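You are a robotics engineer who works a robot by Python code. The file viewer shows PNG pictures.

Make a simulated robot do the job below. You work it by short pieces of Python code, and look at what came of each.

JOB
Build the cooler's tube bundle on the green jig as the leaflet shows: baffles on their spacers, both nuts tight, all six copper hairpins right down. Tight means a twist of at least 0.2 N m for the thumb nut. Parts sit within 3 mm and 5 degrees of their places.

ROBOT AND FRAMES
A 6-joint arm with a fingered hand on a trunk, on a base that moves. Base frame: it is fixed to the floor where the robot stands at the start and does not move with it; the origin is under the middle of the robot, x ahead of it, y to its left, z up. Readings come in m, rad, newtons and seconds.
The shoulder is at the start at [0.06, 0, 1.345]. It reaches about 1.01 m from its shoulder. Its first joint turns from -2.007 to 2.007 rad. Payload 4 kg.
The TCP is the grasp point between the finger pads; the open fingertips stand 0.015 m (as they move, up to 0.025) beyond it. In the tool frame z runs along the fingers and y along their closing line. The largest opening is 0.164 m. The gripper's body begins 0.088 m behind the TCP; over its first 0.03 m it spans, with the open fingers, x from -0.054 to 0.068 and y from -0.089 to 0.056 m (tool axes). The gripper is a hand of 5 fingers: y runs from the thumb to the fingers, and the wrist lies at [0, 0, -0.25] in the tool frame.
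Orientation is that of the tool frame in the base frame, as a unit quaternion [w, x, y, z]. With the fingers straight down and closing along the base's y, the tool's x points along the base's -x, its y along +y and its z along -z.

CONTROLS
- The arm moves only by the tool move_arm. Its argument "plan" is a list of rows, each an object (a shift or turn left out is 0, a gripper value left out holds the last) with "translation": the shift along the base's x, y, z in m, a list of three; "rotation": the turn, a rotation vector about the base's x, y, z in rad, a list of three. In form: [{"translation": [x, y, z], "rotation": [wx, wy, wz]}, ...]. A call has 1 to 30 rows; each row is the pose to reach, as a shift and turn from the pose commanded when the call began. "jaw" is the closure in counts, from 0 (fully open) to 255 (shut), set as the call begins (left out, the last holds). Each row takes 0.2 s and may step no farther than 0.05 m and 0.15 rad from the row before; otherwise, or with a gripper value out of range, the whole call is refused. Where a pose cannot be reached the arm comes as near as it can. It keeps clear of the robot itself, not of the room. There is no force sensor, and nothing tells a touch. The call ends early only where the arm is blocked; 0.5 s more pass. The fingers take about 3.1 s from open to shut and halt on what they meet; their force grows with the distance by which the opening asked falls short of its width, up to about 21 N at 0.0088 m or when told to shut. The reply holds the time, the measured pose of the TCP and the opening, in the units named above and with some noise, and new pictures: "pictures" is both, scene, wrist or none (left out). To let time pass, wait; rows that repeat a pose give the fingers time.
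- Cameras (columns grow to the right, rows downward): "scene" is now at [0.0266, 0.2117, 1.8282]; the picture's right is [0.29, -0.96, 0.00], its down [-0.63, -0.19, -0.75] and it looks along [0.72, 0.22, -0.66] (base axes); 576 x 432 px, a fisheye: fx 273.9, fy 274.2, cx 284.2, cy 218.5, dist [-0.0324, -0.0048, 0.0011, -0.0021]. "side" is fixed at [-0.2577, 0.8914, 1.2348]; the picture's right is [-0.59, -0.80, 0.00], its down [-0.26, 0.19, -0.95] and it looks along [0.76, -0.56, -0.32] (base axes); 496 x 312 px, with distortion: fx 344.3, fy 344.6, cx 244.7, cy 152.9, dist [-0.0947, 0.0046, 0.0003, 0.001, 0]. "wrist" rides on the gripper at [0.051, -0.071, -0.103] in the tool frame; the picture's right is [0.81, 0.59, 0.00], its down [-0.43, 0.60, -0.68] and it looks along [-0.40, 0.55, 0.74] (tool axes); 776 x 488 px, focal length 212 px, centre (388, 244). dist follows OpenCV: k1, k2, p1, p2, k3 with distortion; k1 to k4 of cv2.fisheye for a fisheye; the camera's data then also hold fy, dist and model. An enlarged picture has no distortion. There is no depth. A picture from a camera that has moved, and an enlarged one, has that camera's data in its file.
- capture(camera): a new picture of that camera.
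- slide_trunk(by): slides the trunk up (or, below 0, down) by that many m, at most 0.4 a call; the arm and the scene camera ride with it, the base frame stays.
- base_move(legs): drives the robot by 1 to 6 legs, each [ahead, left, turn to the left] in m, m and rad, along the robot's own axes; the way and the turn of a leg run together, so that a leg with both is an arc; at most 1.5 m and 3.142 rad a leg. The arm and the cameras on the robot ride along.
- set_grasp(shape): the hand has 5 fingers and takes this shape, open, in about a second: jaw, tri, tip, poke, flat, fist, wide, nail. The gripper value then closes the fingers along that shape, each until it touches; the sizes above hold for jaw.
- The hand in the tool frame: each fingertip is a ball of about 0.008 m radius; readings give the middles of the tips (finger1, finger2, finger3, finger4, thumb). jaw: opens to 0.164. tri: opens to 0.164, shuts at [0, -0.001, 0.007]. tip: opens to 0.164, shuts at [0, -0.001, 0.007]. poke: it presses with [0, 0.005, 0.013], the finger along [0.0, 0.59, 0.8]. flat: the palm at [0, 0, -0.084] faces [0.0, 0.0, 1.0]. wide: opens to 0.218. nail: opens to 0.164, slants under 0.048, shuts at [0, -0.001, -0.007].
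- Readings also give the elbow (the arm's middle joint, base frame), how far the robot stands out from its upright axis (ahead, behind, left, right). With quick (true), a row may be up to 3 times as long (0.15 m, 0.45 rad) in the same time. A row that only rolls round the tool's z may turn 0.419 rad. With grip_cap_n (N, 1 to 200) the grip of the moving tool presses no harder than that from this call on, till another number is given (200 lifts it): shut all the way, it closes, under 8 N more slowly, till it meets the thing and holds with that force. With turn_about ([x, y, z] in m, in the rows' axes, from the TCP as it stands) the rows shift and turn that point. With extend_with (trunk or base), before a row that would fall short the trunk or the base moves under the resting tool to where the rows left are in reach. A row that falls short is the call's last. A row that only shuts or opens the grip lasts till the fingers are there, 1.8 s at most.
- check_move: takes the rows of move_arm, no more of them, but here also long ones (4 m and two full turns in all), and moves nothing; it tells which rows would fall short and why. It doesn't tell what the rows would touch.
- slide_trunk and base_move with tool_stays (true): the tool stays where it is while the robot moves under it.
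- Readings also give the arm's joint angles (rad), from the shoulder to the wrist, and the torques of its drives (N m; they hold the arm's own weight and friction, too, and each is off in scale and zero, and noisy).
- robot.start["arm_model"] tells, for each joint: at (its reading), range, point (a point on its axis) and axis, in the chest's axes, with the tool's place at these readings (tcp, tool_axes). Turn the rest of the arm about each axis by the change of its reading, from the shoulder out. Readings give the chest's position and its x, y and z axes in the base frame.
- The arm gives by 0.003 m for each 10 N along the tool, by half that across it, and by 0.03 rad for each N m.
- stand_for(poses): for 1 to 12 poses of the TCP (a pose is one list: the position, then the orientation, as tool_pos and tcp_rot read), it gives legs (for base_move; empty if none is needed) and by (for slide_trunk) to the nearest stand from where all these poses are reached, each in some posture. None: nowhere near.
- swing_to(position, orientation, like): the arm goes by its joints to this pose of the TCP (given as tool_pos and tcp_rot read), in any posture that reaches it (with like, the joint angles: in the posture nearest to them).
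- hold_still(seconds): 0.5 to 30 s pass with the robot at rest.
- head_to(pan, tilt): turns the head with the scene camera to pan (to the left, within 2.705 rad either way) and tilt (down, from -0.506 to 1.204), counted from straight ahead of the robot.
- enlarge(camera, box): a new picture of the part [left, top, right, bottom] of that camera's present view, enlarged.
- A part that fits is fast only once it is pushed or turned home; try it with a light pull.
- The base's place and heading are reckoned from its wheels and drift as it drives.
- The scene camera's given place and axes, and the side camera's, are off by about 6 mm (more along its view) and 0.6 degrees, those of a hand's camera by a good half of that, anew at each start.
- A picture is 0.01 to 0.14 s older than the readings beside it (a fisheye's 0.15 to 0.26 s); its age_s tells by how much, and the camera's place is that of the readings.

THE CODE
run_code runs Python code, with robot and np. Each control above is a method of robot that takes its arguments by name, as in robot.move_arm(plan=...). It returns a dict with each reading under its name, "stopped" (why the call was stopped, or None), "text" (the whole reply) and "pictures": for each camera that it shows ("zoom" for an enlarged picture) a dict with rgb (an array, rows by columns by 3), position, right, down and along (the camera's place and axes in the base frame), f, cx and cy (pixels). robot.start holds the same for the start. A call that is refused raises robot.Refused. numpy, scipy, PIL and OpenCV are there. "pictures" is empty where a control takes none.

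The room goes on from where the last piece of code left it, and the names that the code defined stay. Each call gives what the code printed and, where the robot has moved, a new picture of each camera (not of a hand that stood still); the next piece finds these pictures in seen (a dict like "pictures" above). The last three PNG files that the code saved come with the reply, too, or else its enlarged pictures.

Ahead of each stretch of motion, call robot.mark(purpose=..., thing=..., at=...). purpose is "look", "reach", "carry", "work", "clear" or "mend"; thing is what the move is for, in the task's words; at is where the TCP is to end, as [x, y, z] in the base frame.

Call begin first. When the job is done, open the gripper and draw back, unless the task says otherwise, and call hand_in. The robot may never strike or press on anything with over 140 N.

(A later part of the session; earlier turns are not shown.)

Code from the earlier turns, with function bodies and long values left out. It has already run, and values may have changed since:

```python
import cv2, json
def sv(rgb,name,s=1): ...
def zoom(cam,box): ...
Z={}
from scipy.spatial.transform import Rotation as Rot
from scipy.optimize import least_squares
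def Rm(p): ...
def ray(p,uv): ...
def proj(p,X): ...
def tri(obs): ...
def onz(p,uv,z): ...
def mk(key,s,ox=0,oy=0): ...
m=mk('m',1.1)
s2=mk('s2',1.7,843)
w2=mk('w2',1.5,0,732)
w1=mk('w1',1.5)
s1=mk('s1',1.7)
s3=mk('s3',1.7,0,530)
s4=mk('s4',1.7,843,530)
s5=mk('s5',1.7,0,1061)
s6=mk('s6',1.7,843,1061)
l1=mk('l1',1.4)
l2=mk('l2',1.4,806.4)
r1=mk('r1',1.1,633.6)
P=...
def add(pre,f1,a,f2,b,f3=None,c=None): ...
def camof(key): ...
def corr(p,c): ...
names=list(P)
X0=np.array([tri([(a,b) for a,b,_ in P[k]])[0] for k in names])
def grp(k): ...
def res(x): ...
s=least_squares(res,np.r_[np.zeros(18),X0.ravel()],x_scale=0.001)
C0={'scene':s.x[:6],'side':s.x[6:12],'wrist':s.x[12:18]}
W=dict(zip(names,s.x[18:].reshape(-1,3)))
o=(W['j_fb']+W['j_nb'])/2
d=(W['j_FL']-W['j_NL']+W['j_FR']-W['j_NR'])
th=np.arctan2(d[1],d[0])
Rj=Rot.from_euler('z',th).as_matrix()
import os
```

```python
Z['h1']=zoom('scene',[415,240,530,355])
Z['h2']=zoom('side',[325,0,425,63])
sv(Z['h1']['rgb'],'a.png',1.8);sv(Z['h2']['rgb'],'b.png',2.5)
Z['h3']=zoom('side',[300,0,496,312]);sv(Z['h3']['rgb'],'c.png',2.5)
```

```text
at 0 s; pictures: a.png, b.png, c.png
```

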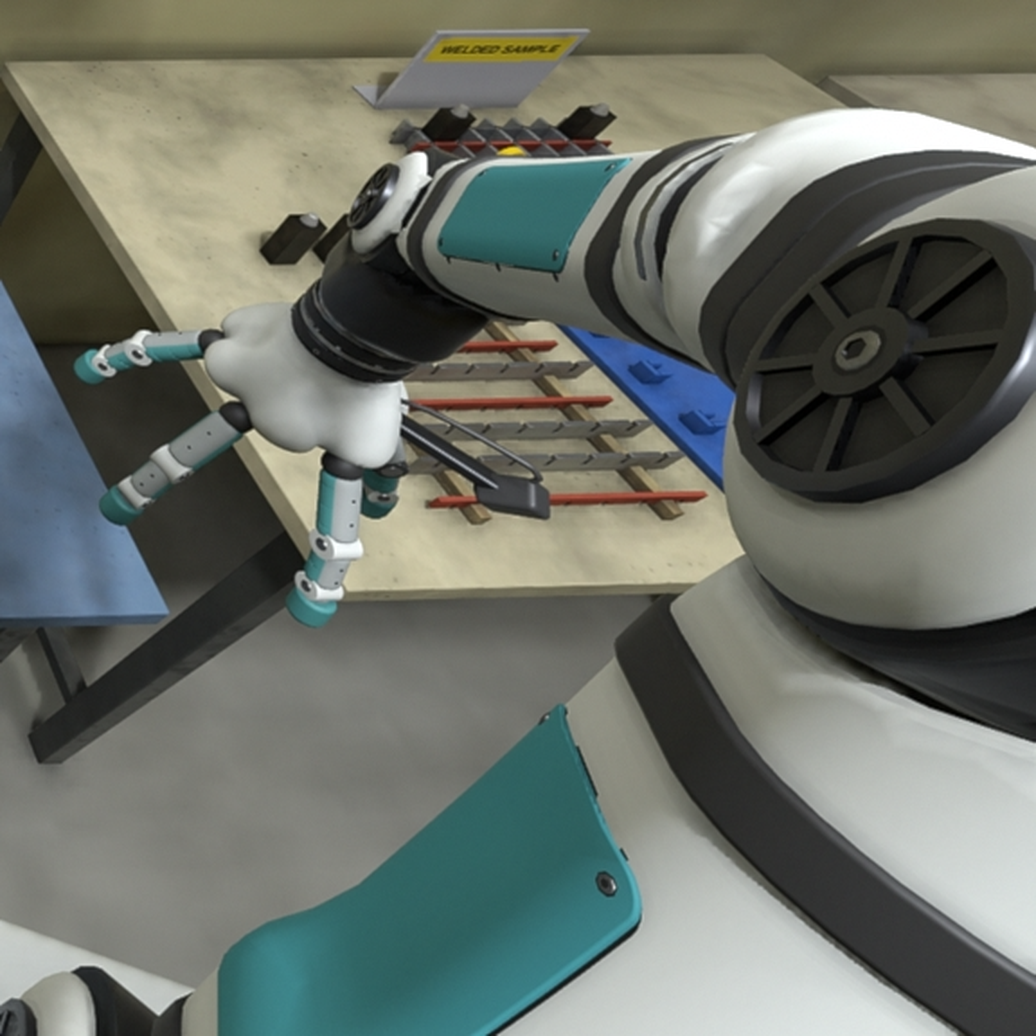

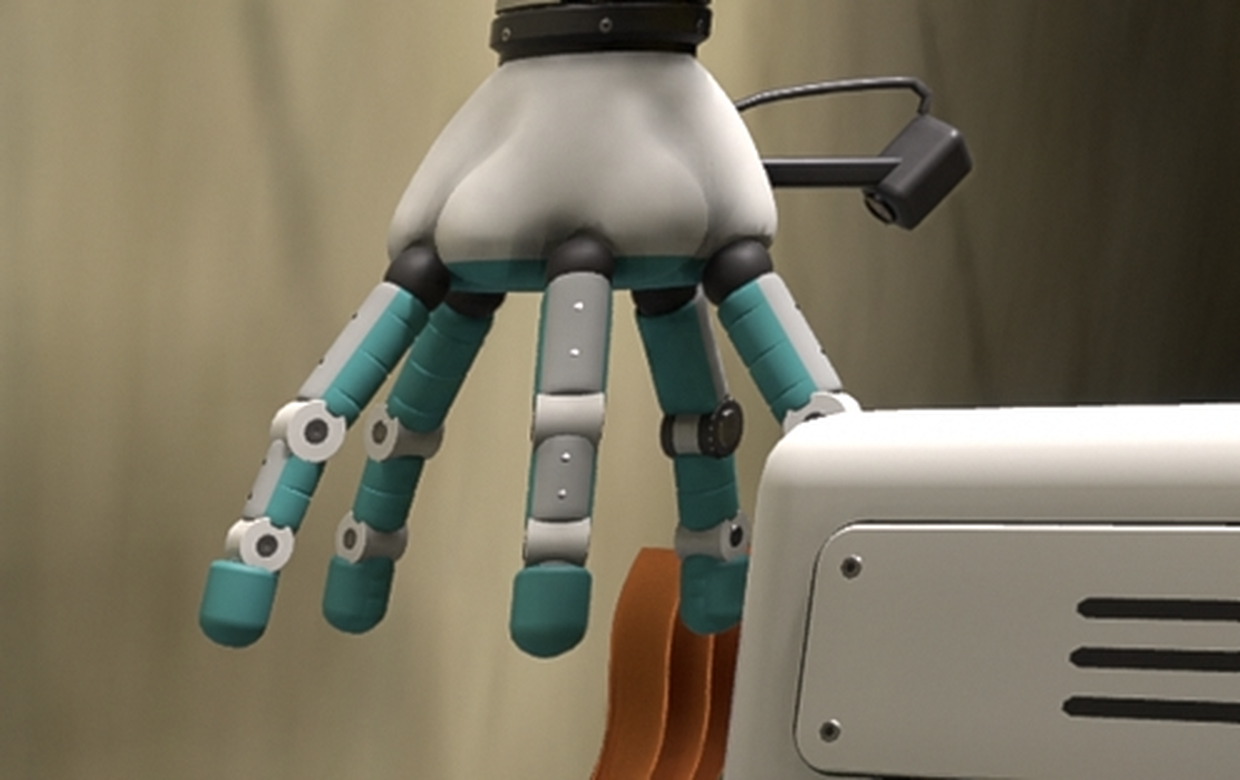

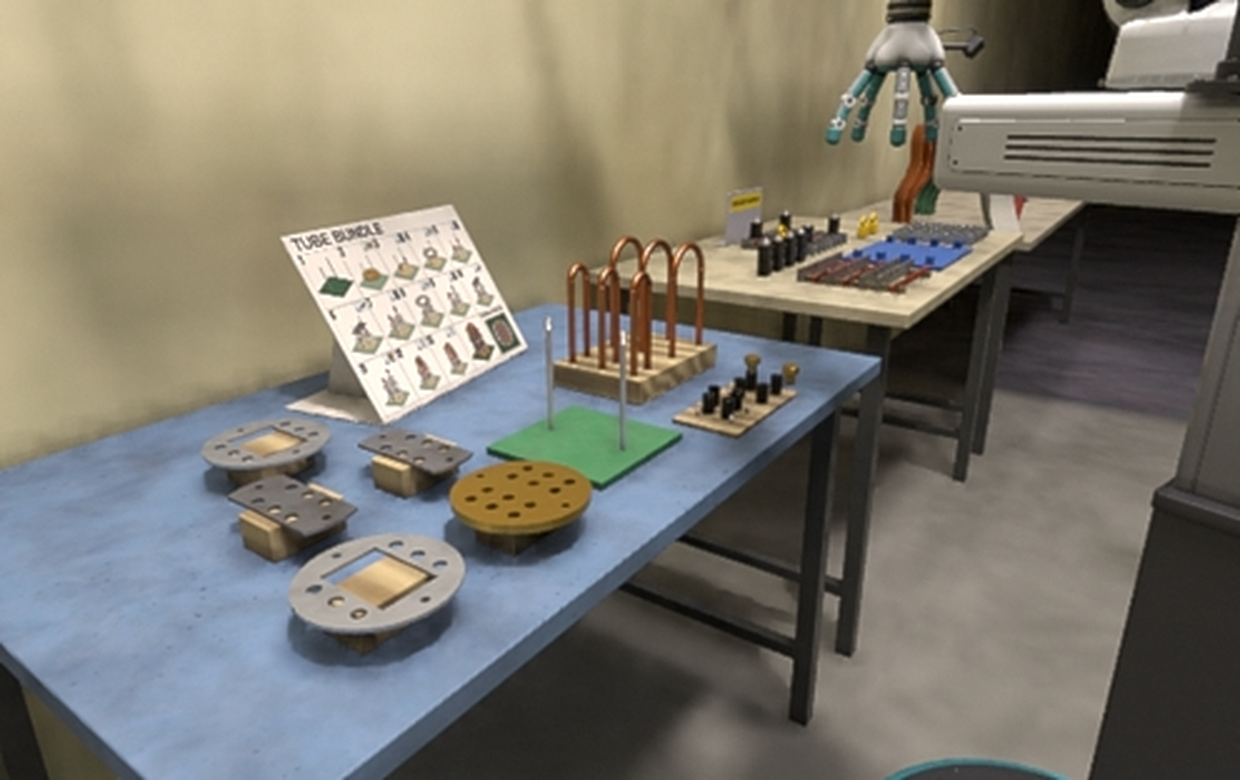

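```python
from scipy import ndimage as ndi
O=o.copy();TH=th
def J2W(p): return O+np.asarray(p,float)/1000@Rj.T
def W2J(X): return (np.asarray(X,float)-O)@Rj*1000
def CZ(key): return corr(Z[key],C0[camof(key)])
def ortho(p,uc,vc,w,h=90,s=5,grid=10):
    n=int(2*h*s);a=(np.arange(n)-n/2+0.5)/s
    V,U=np.meshgrid(vc-a,uc-a)
    q=proj(p,J2W(np.stack([U,V,np.full_like(U,w)],-1))).astype(np.float32)
    im=cv2.remap(np.ascontiguousarray(p['rgb']),q[...,0],q[...,1],cv2.INTER_CUBIC)
    if grid:
        ov=im.copy()
        for g in np.arange(-(h//grid)*grid,h+1,grid):
            k=int(round(n/2+g*s-0.5));c=(255,0,0) if g==0 else (255,255,255)
            cv2.line(ov,(k,0),(k,n),c,1);cv2.line(ov,(0,k),(n,k),c,1)
        im=cv2.addWeighted(im,0.7,ov,0.3,0)
    return im
sv(np.hstack([ortho(CZ('l1'),-79.5,220.5,39.2),ortho(CZ('l1'),-79.3,410.2,33.7)]),'a.png')
sv(np.hstack([ortho(CZ('l2'),110.9,370,33.7),ortho(CZ('l2'),110.4,200.3,33.7)]),'b.png')
sv(np.hstack([ortho(CZ('s4'),-79.5,220.5,39.2),ortho(CZ('s5'),-79.3,410.2,33.7)]),'c.png')
```

```text
at 0 s; pictures: a.png, b.png, c.png
```

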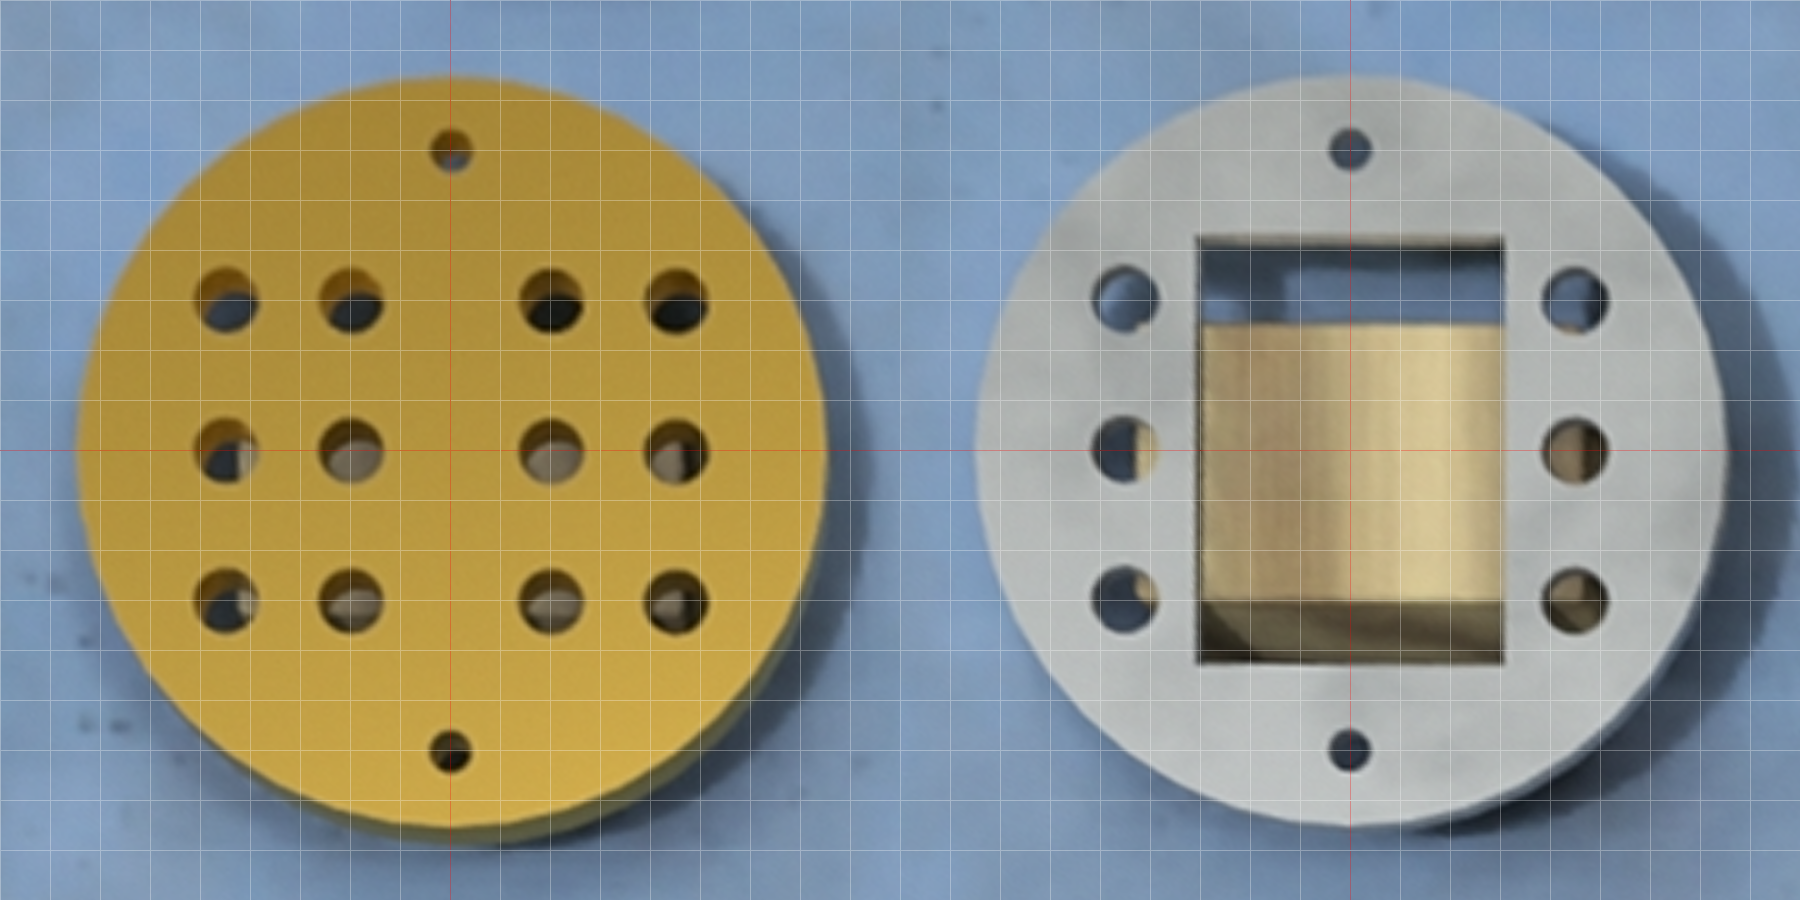

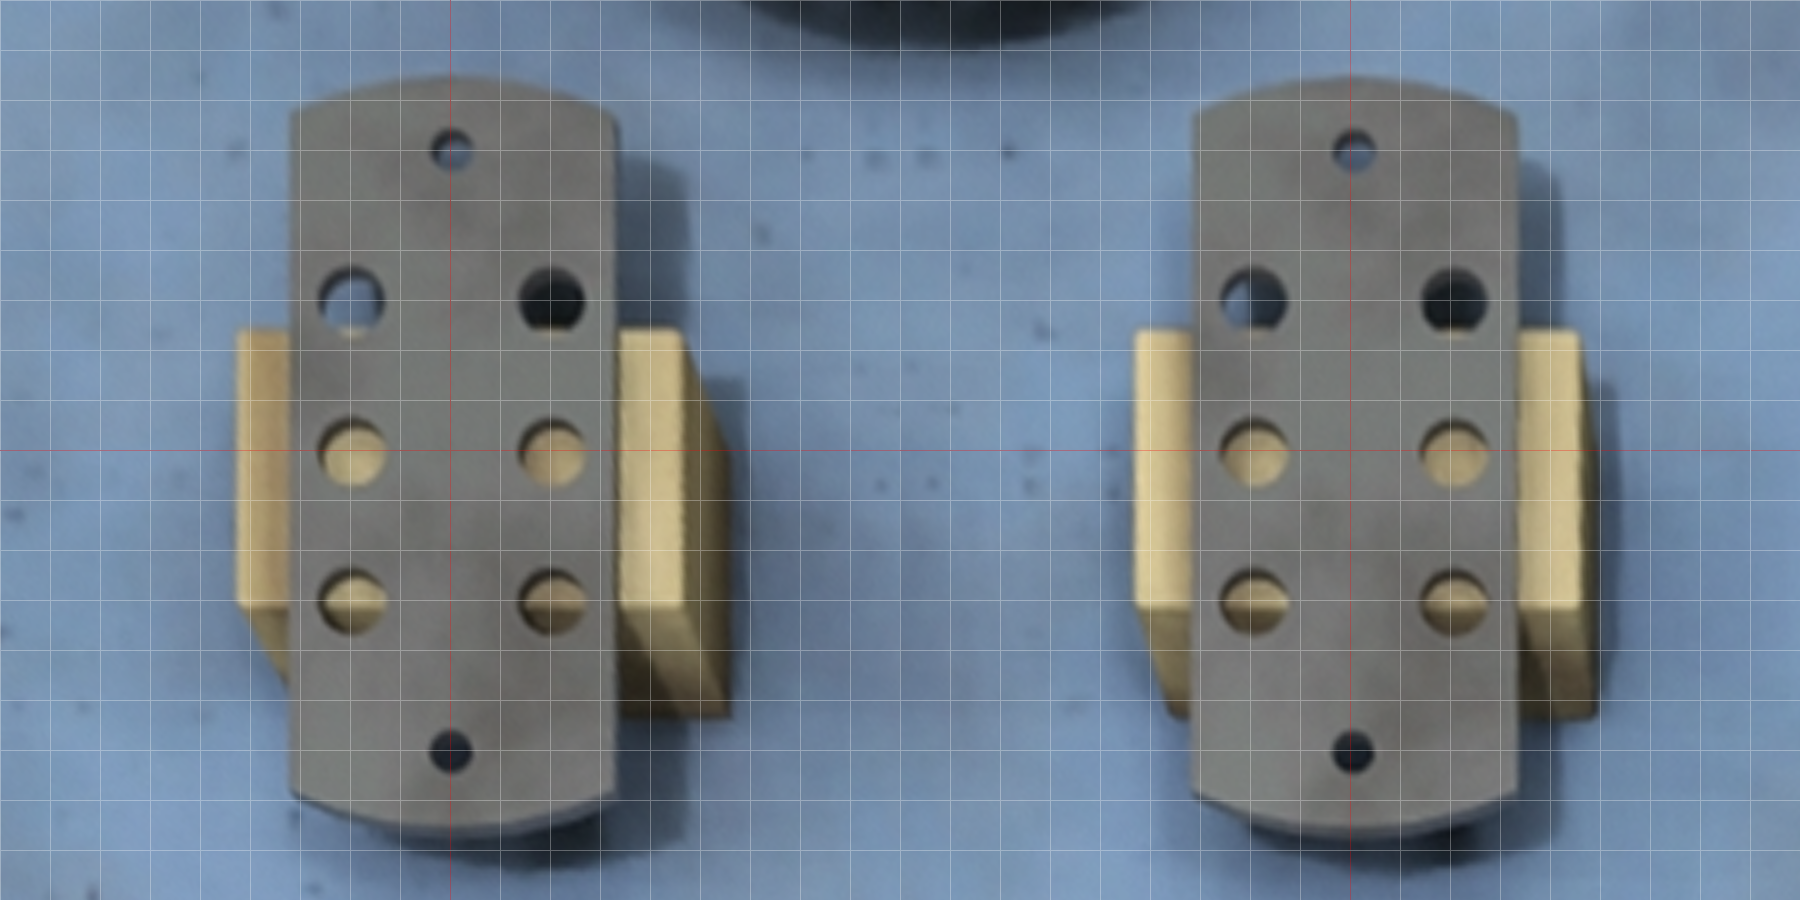

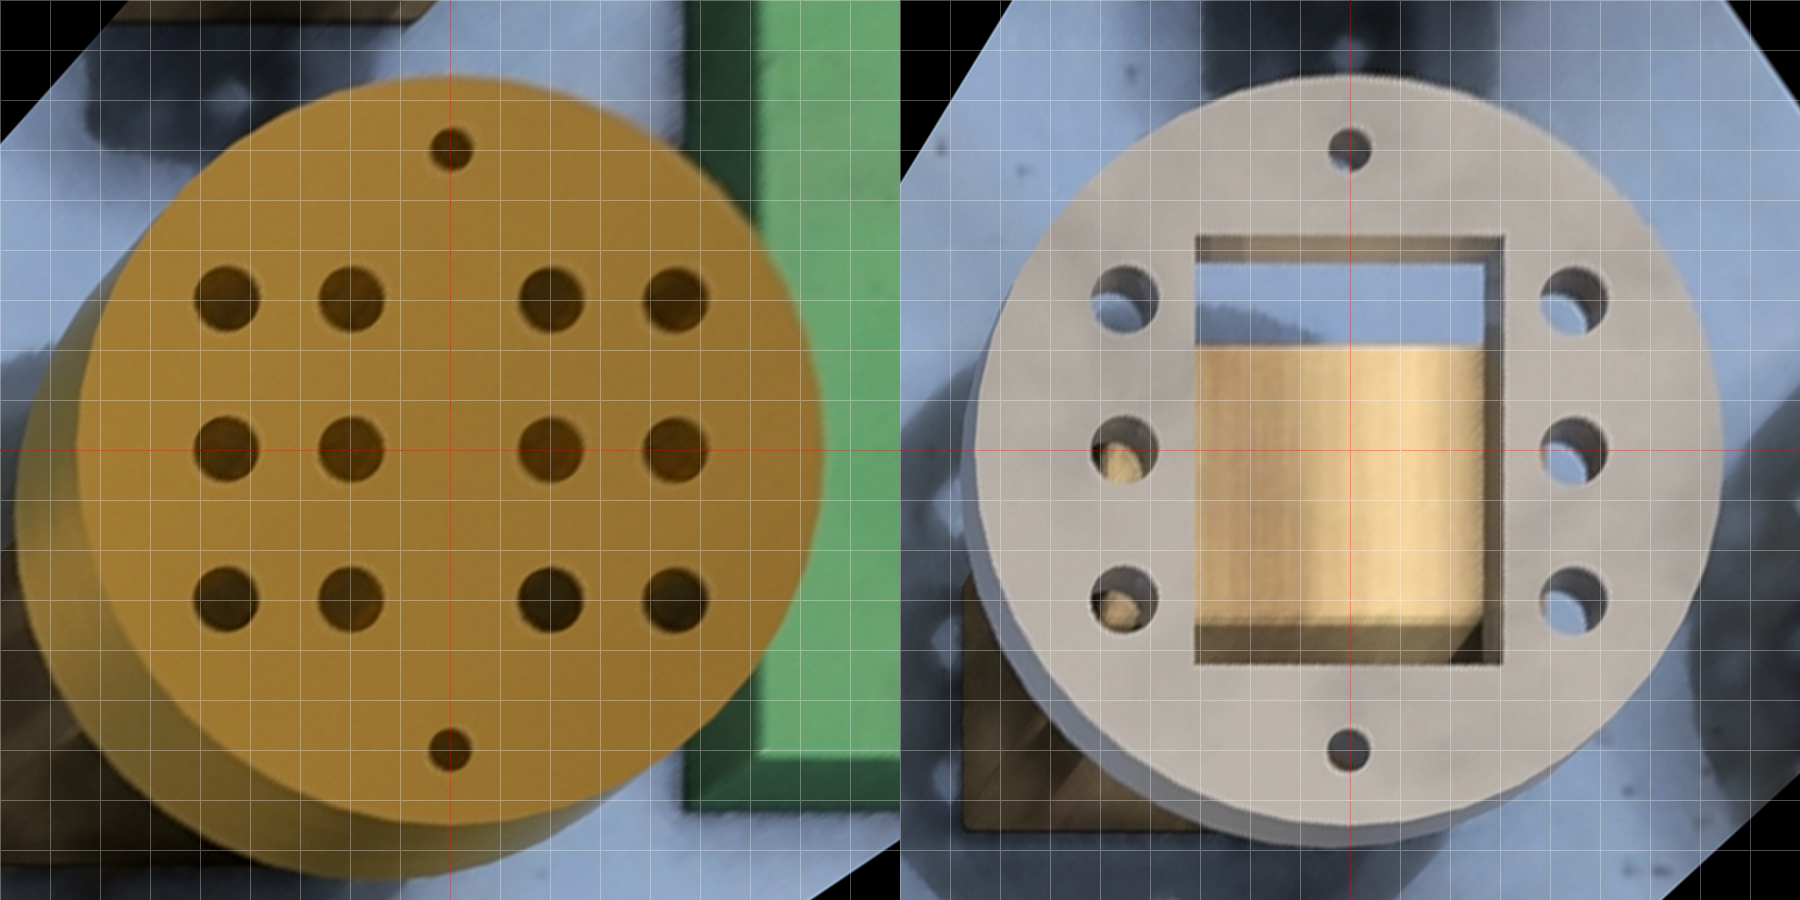

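```python
def elev(p,u,v,w0,w1,hw=20,s=10,grid=5,dirv=None):
    # upright plane through (u,v), facing the camera (or along dirv in jig frame)
    c=W2J(p['position']);d=np.array([u-c[0],v-c[1]]);d/=np.linalg.norm(d)
    rt=np.array([d[1],-d[0]]) if dirv is None else np.array(dirv,float)
    nx=int(2*hw*s);ny=int((w1-w0)*s)
    a=(np.arange(nx)-nx/2+0.5)/s;b=w1-(np.arange(ny)+0.5)/s
    A,B=np.meshgrid(a,b)
    q=proj(p,J2W(np.stack([u+A*rt[0],v+A*rt[1],B],-1))).astype(np.float32)
    im=cv2.remap(np.ascontiguousarray(p['rgb']),q[...,0],q[...,1],cv2.INTER_CUBIC)
    if grid:
        ov=im.copy()
        for g in np.arange(-(hw//grid)*grid,hw+1,grid):
            k=int(round(nx/2+g*s-0.5));cv2.line(ov,(k,0),(k,ny),(255,0,0) if g==0 else (255,255,255),1)
        for g in np.arange(np.ceil(w0/grid)*grid,w1,grid):
            k=int(round((w1-g)*s-0.5));cv2.line(ov,(0,k),(nx,k),(255,255,255),1)
        im=cv2.addWeighted(im,0.7,ov,0.3,0)
        for g in np.arange(np.ceil(w0/grid/2)*grid*2,w1,grid*2):
            cv2.putText(im,str(int(g)),(2,int((w1-g)*s)+4),0,0.45,(255,255,0),1)
    return im
Z['s7']=zoom('side',[195,115,278,167])
Z['s8']=zoom('side',[212,88,295,140])
sv(np.hstack([elev(CZ('s7'),60,0,110,170,15,14),elev(CZ('s7'),-60,0,110,170,15,14),elev(CZ('s1'),-120.5,-397.7,-20,40,20,14),elev(CZ('s1'),-83.9,-186.3,-20,40,15,14)]),'a.png')
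sv(np.hstack([elev(CZ('s4'),-79.5,220.5,-20,60,90,8)]),'b.png')
sv(np.hstack([ortho(CZ('r2'),110,-290,28,h=140,s=4),ortho(CZ('w1'),-105,-300,26.4,h=140,s=4)]),'c.png')
```

```text
at 0 s; pictures: a.png, b.png
```

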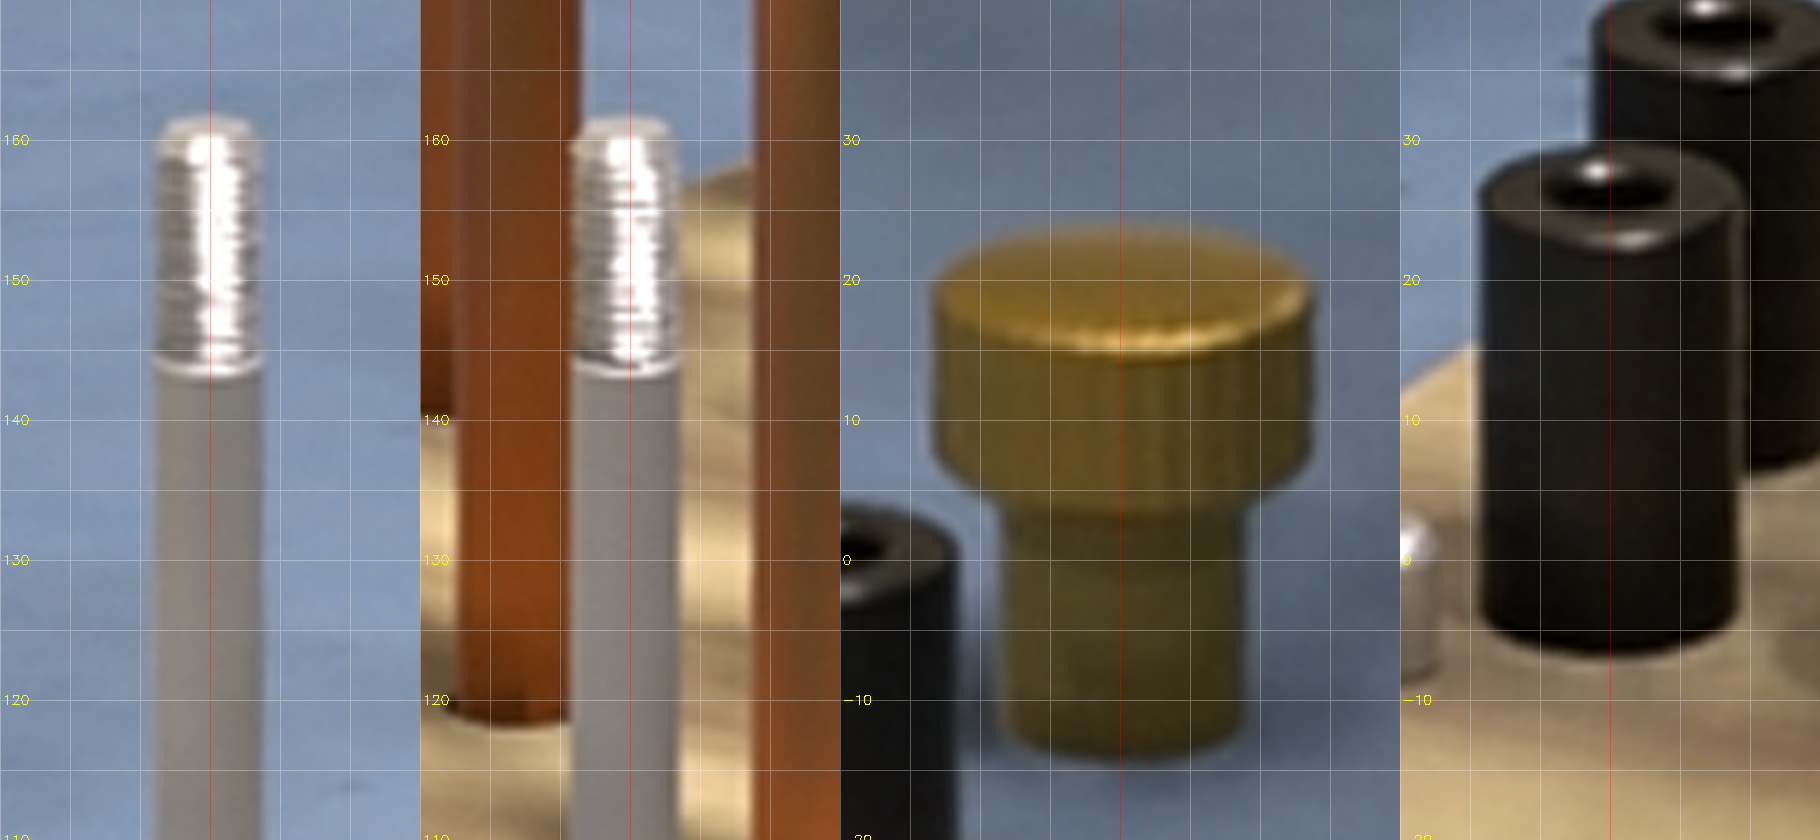

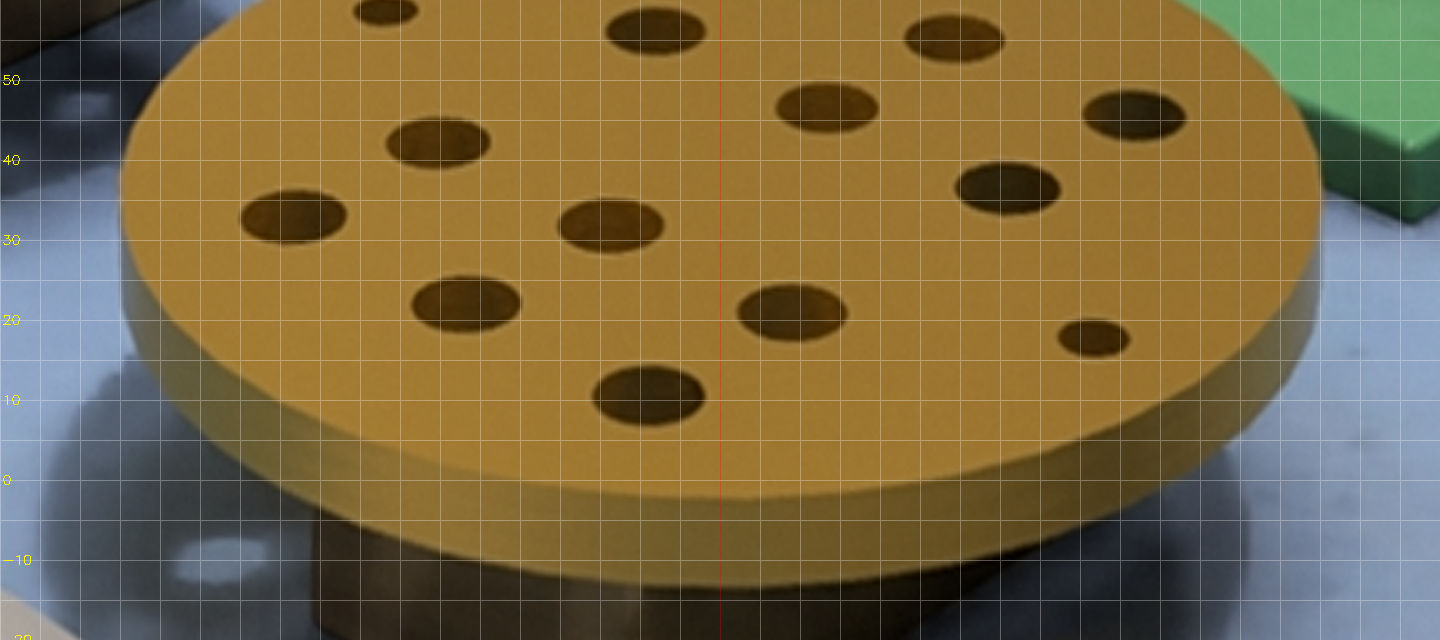

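```python
sv(np.hstack([ortho(CZ('r2'),110,-290,28,h=140,s=3.4),ortho(CZ('w1'),-105,-300,26.4,h=140,s=3.4)]),'a.png')
sv(np.hstack([elev(CZ('s3'),50,-210,0,240,60,4,10,dirv=(0,-1)),elev(CZ('s3'),50,-340,0,240,70,4,10,dirv=(0,-1))]),'b.png')
# table edges, chest corner
for nm,uv in {'tNL':(146,357),'tNR':(437,347),'tFL':(181,229),'tFR':(392,227)}.items():
    p=robot.start['pictures']['scene']
    K=np.array([[p['f'],0,p['cx']],[0,p['fy'],p['cy']],[0,0,1]])
    n=cv2.fisheye.undistortPoints(np.array([[uv]],float),K,np.array(p['dist']))[0,0]
    q=corr(p,C0['scene']);q.update(f=1,cx=0,cy=0);print(nm,W2J(onz(q,n,O[2]-0.01)))
def fish(p,uv):
    K=np.array([[p['f'],0,p['cx']],[0,p['fy'],p['cy']],[0,0,1]])
    n=cv2.fisheye.undistortPoints(np.array([[uv]],float),K,np.array(p['dist']))[0,0]
    q=corr(p,C0['scene']);q.update(f=1,cx=0,cy=0);return q,n
print('chest',tri([fish(p,(301,396)),(CZ('h3'),(945/2.5,100/2.5))]))
print(W2J([0,0,0]),W2J(Z['s1']['position']))
```

```text
tNL [-201.3496  613.5351  -10.    ]
tNR [-200.5607 -622.7492  -10.    ]
tFL [590.8967 621.3285 -10.    ]
tFR [ 581.4147 -624.2094  -10.    ]
chest (array([0.1498, 0.2112, 1.259 ]), [np.float64(0.0008984630961219363), np.float64(0.0008984630961219901)])
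[-628.2985 -139.8811 -811.4387] [-597.4023  787.507   423.3613]
at 0 s; pictures: a.png, b.png
```

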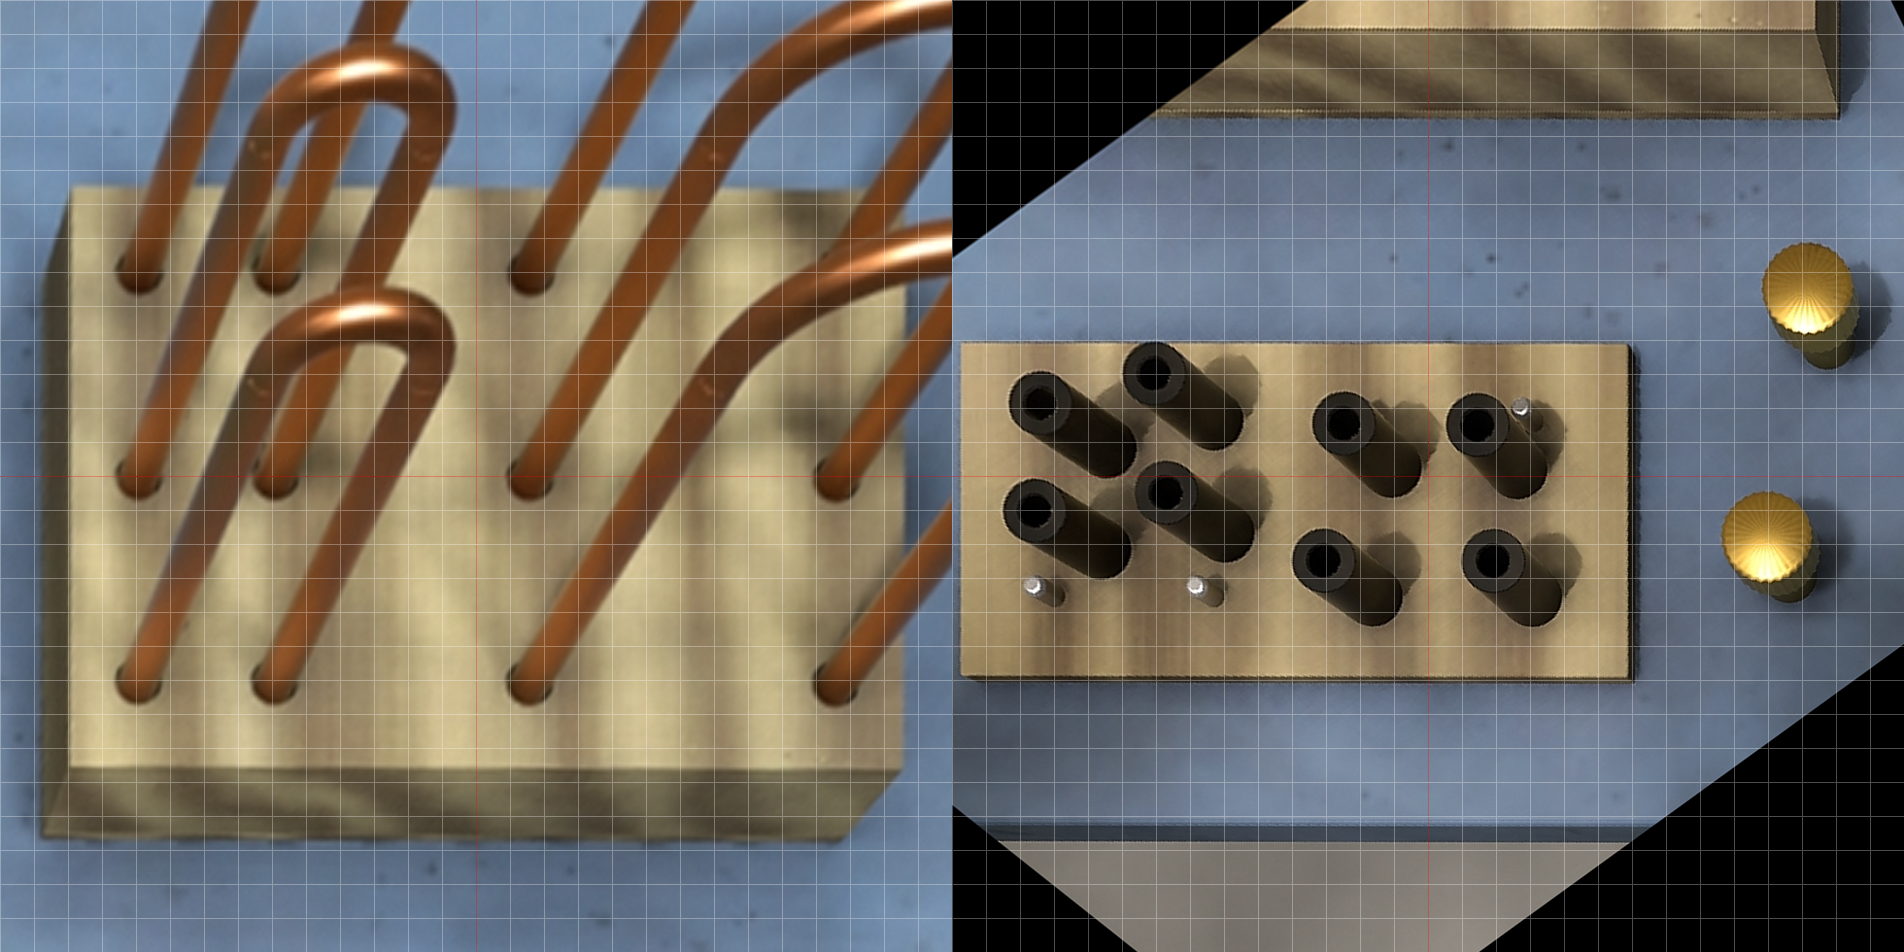

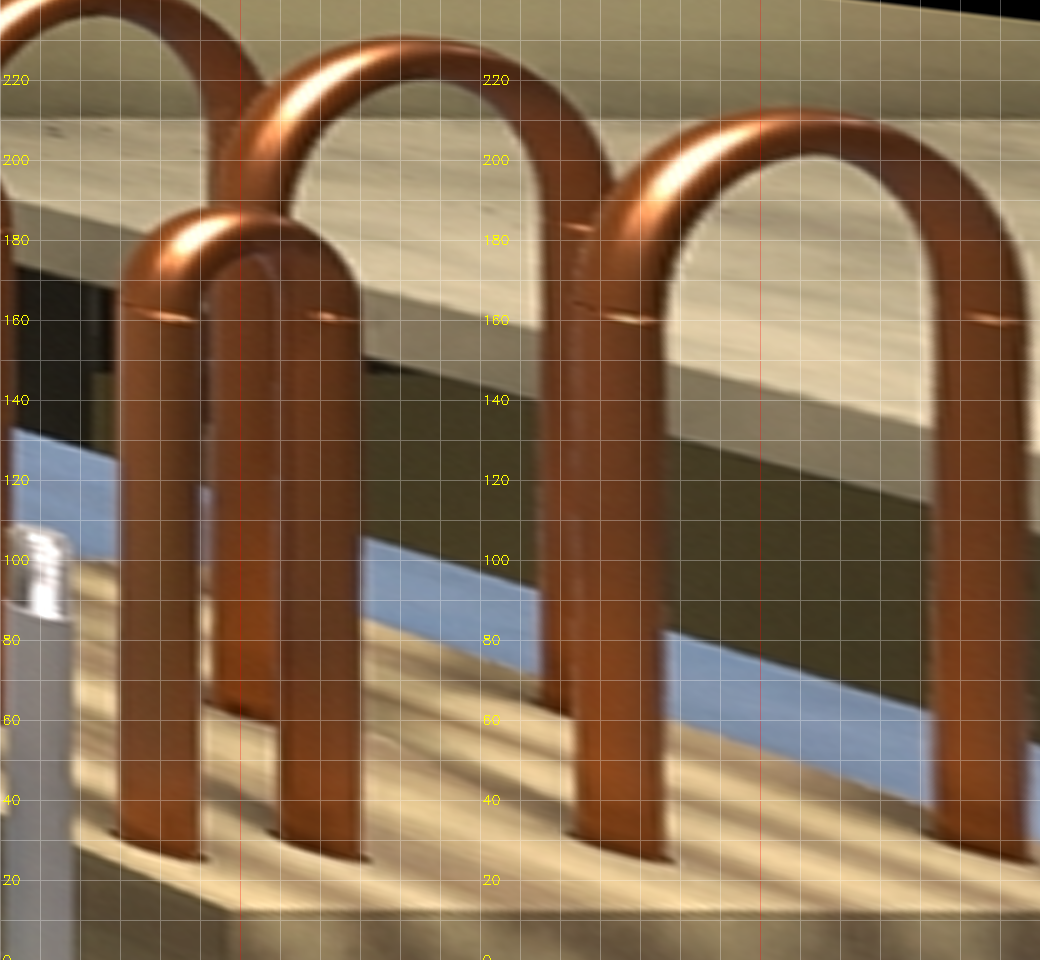

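```python
AM=robot.start['arm_model']
def fk(q):
    R=np.eye(3);t=np.zeros(3);pts=[]
    for i in range(7):
        a=np.array(AM['axis'][i]);p=np.array(AM['point'][i]);pts.append(R@p+t)
        if np.linalg.norm(a)<.5: continue
        Ri=Rot.from_rotvec(a/np.linalg.norm(a)*(q[i]-AM['at'][i])).as_matrix()
        t=t+R@(p-Ri@p);R=R@Ri
    return R@np.array(AM['tcp'])+t,R@np.array(AM['tool_axes']).T,pts
DOWN=np.diag([-1.,1,-1])
def Rz(a): return Rot.from_euler('z',a).as_matrix()
def ik(p,R,q0=None):
    q0=np.array(AM['at'] if q0 is None else q0)
    def f(q):
        a,b,_=fk(q);return np.r_[(a-p)*10,Rot.from_matrix(b@R.T).as_rotvec(),q[2]]
    s=least_squares(f,q0);return s.x,np.abs(s.fun).max()
keys={'brass':(-80,220,40,0),'R1':(-79,410,36,0),'R2':(281,290,36,0),'R2up':(281,290,90,0),'S1':(111,370,36,-90),'S2':(110,200,36,-90),'jig':(0,0,180,0),'jiglow':(0,0,15,0),'near':(-60,0,180,-90),'spH':(-130,-319,25,-90),'spE':(-115,-185,25,-90),'nut':(-46,-410,20,-90),'hpW':(169,-350,212,-90),'hpWup':(169,-350,300,-90),'hpN':(169,-210,260,-90),'hpjig':(-30,0,390,-90)}
for (su,sv_,sz) in [(-440,30,1.345),(-420,30,1.345),(-440,30,1.28)]:
    print(su,sv_,sz)
    for k,(u,v,w,ps) in keys.items():
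        p=np.array([(u-su)/1e3,(v-sv_)/1e3,O[2]+w/1e3-sz])
        q,e=ik(p,Rz(np.radians(ps))@DOWN,[0,.6,0,1.6,0,.9,-0.7])
        ok=all(AM['range'][i][0]-1e-6<=q[i]<=AM['range'][i][1]+1e-6 for i in (0,1,3,4,5,6))
        print('  ',k,np.round(q,2),round(e,3),ok)
poses=[list(J2W((u,v,w)))+list(Rot.from_matrix(Rz(TH+np.radians(ps))@DOWN).as_quat()[[3,0,1,2]]) for k,(u,v,w,ps) in keys.items() if k in('brass','R1','R2','S1','jig','jiglow','spH','nut','hpW','hpWup','hpjig')]
print(robot.stand_for(poses=[[float(x) for x in p] for p in poses]))
print(J2W((-440,30,0)))
```

```text
-440 30 1.345
   brass [-0.56  0.99 -0.    2.15  0.12  0.   -1.13] 0.0 True
   R1 [-0.9   1.09  0.    1.75  0.    0.29 -0.67] 0.0 True
   R2 [-0.37  1.65  0.    0.48  0.    1.01 -1.2 ] 0.0 True
   R2up [-0.37  1.46  0.    0.7   0.    0.98 -1.2 ] 0.0 True
   S1 [-0.6   1.26  0.    1.31  0.    0.57  0.6 ] 0.0 True
   S2 [-0.33  1.13 -0.    1.63  0.    0.37  0.33] 0.0 True
   jig [ 0.08  0.59  0.    2.26 -0.    0.29 -1.65] 0.0 True
   jiglow [ 0.08  1.08  0.    2.03 -0.01  0.04 -1.64] 0.0 True
   near [ 0.09  0.52  0.    2.43 -0.    0.19 -0.09] 0.0 True
   spH [ 0.95  1.07  0.    1.91 -0.01  0.16 -0.94] 0.0 True
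   spE [ 0.68  1.04 -0.    2.16  0.02 -0.05 -0.7 ] 0.0 True
   nut [ 0.92  1.22 -0.    1.48 -0.    0.44 -0.92] 0.0 True
   hpW [ 0.6   1.04  0.    1.18 -0.    0.92 -0.6 ] 0.0 True
   hpWup [ 0.6   0.9   0.    1.2  -0.    1.04 -0.6 ] 0.0 True
   hpN [ 0.41  0.79 -0.    1.53 -0.    0.82 -0.41] 0.0 True
   hpjig [ 0.08 -0.02 -0.    2.35 -0.    0.82 -0.08] 0.0 True
-420 30 1.345
   brass [-0.59  0.99  0.    2.19 -0.01 -0.04 -0.97] 0.0 True
   R1 [-0.93  1.08  0.    1.79  0.    0.27 -0.64] 0.0 True
   R2 [-0.39  1.53 -0.    0.72  0.    0.89 -1.19] 0.0 True
   R2up [-0.39  1.38 -0.    0.87  0.    0.89 -1.19] 0.0 True
   S1 [-0.62  1.23 -0.    1.39  0.    0.53  0.62] 0.0 True
   S2 [-0.35  1.11  0.    1.7   0.    0.33  0.35] 0.0 True
   jig [ 0.08  0.57  0.    2.32 -0.    0.26 -1.65] 0.0 True
   jiglow [ 0.08  1.07 -0.    2.08  0.04 -0.01 -1.69] 0.0 True
   near [ 0.1   0.51  0.    2.49 -0.    0.15 -0.1 ] 0.0 True
   spH [ 0.99  1.07 -0.    1.95 -0.01  0.13 -0.98] 0.0 True
   spE [ 0.72  1.03 -0.    2.19  0.01 -0.09 -0.73] 0.0 True
   nut [ 0.95  1.2  -0.    1.53 -0.    0.41 -0.95] 0.0 True
   hpW [ 0.62  1.    0.    1.27 -0.    0.87 -0.62] 0.0 True
   hpWup [ 0.62  0.85  0.    1.29 -0.    1.   -0.62] 0.0 True
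   hpN [ 0.42  0.75 -0.    1.61 -0.    0.79 -0.42] 0.0 True
   hpjig [ 0.09 -0.08  0.    2.4  -0.    0.82 -0.09] 0.0 True
-440 30 1.28
   brass [-0.56  0.79 -0.    2.25  0.    0.1  -1.01] 0.0 True
   R1 [-0.9   0.93  0.    1.85  0.    0.36 -0.67] 0.0 True
   R2 [-0.37  1.43 -0.    0.73  0.    0.98 -1.2 ] 0.0 True
   R2up [-0.37  1.3  -0.    0.84  0.    1.   -1.2 ] 0.0 True
   S1 [-0.6   1.11 -0.    1.42  0.    0.62  0.6 ] 0.0 True
   S2 [-0.33  0.97 -0.    1.73  0.    0.44  0.33] 0.0 True
   jig [ 0.08  0.4   0.    2.3  -0.    0.44 -1.65] 0.0 True
   jiglow [ 0.08  0.89  0.    2.14 -0.    0.11 -1.65] 0.0 True
   near [ 0.09  0.3   0.    2.47 -0.    0.36 -0.09] 0.0 True
   spH [ 0.95  0.89 -0.    2.02 -0.    0.23 -0.94] 0.0 True
   spE [ 0.68  0.83 -0.    2.27 -0.02  0.04 -0.66] 0.0 True
   nut [ 0.92  1.06  0.    1.59 -0.    0.49 -0.92] 0.0 True
   hpW [ 0.6   0.94 -0.    1.2  -0.    1.   -0.6 ] 0.0 True
   hpWup [ 0.6   0.82  0.    1.18 -0.    1.15 -0.6 ] 0.0 True
   hpN [ 0.41  0.68 -0.    1.53 -0.    0.93 -0.41] 0.0 True
   hpjig [ 0.08 -0.14 -0.    2.27 -0.    1.01 -0.08] 0.0 True
{'stopped': None, 'text': 'legs: [[0.15, 0.225, 0.0]]\nby: -0.1', 'legs': [[0.15, 0.225, 0.0]], 'by': -0.1, 'pictures': {}}
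[0.1265 0.2198 0.8114]
at 0 s; pictures: scene, wrist, side
```

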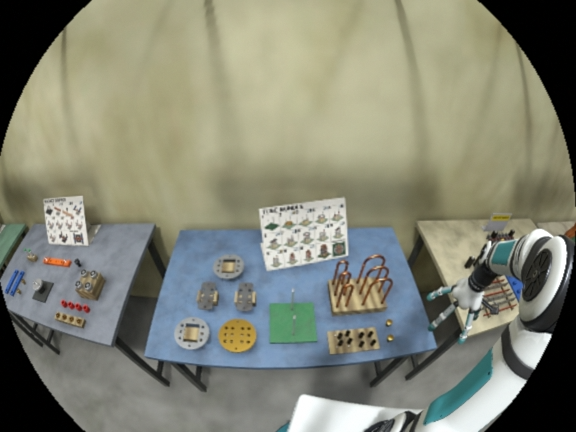

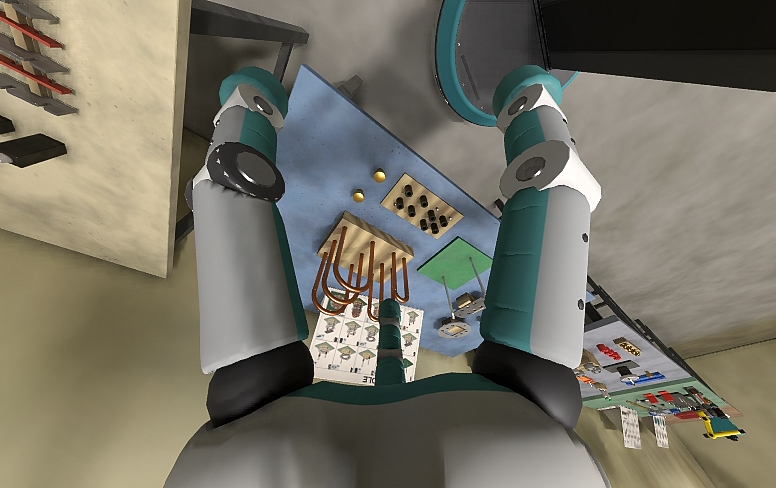

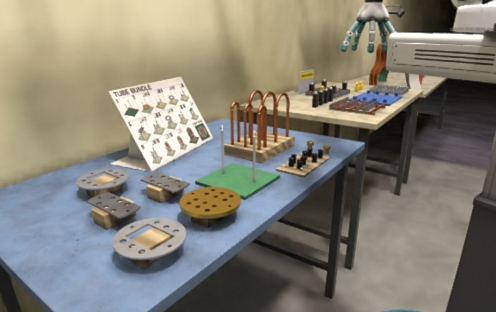

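```python
LOG=[]
def fl(x): return [float(a) for a in x]
robot.mark(purpose='reach',thing='brass tube sheet',at=fl(J2W((-80,220,42))))
tgt=J2W((-452,30,0))[:2]-np.array([0.0014,0.0006]);a=TH
V=np.array([[np.sin(a),-(1-np.cos(a))],[1-np.cos(a),np.sin(a)]])/a
leg=np.linalg.solve(V,tgt);print(leg)
r=robot.base_move(legs=[[float(leg[0]),float(leg[1]),float(a)]]);print(r['text'])
r=robot.slide_trunk(by=-0.11);print(r['text'])
LAST=r
for i in range(2):
    p=robot.capture(camera='wrist')['pictures']['wrist'];print(p['position'],p['right'],p['along'])
```

```text
[0.1466 0.1958]
time_s: 2.2
tool_pos: [0.618, 0.1895, 1.1923]
tcp_rot: [-0.001, -0.154, 0.988, -0.001]
gripper_width: 0.1639
shape: jaw
fingertips: [[0.0854, -0.0275, 0.0074], [0.0526, 0.0728, 0.0073], [-0.0532, 0.0733, 0.0068], [-0.085, -0.0277, 0.0072], [0.0, -0.0907, 0.0068]]
joint angles: [0.412, 0.23, 0.0, 2.056, -0.002, 0.857, -1.981]
joint torques: [-0.18, -15.87, 1.85, -8.09, -0.25, 0.0, -0.11]
elbow: [0.2863, 0.2238, 1.6817]
trunk travel left (down, up): [-0.873, 0.117]
robot x, y, heading: [0.1133, 0.2157, 0.309]
stands out: [0.569, 0.334, 0.321, 0.317]
chest position: [0.1151, 0.2176, 1.3449]
chest axes: [[0.9527, 0.3038, -0.0013], [-0.3038, 0.9527, -0.0006], [0.0011, 0.001, 1.0]]
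head pan, tilt: [0.295, 0.719]
time_s: 4.1
tool_pos: [0.6193, 0.1887, 1.0833]
tcp_rot: [-0.001, -0.154, 0.988, 0.0]
gripper_width: 0.1639
shape: jaw
fingertips: [[0.0854, -0.0275, 0.0074], [0.0526, 0.0728, 0.0073], [-0.0532, 0.0733, 0.0068], [-0.085, -0.0277, 0.0072], [0.0, -0.0907, 0.0068]]
joint angles: [0.412, 0.229, 0.0, 2.054, -0.002, 0.86, -1.983]
joint torques: [-0.3, -15.39, 1.98, -7.98, -0.24, -0.05, -0.06]
elbow: [0.2878, 0.224, 1.5697]
trunk travel left (down, up): [-0.763, 0.227]
robot x, y, heading: [0.1133, 0.2157, 0.309]
stands out: [0.569, 0.334, 0.321, 0.317]
chest position: [0.1146, 0.2165, 1.2345]
chest axes: [[0.9528, 0.3036, -0.001], [-0.3036, 0.9528, -0.0003], [0.0008, 0.0006, 1.0]]
head pan, tilt: [0.295, 0.719]
[0.5922 0.1064 1.1873] [-0.9497  0.3131  0.0016] [ 0.2105  0.6422 -0.737 ]
[0.5922 0.1064 1.1873] [-0.9497  0.3131  0.0016] [ 0.2105  0.6422 -0.737 ]
at 4 s; pictures: scene, wrist, side
```

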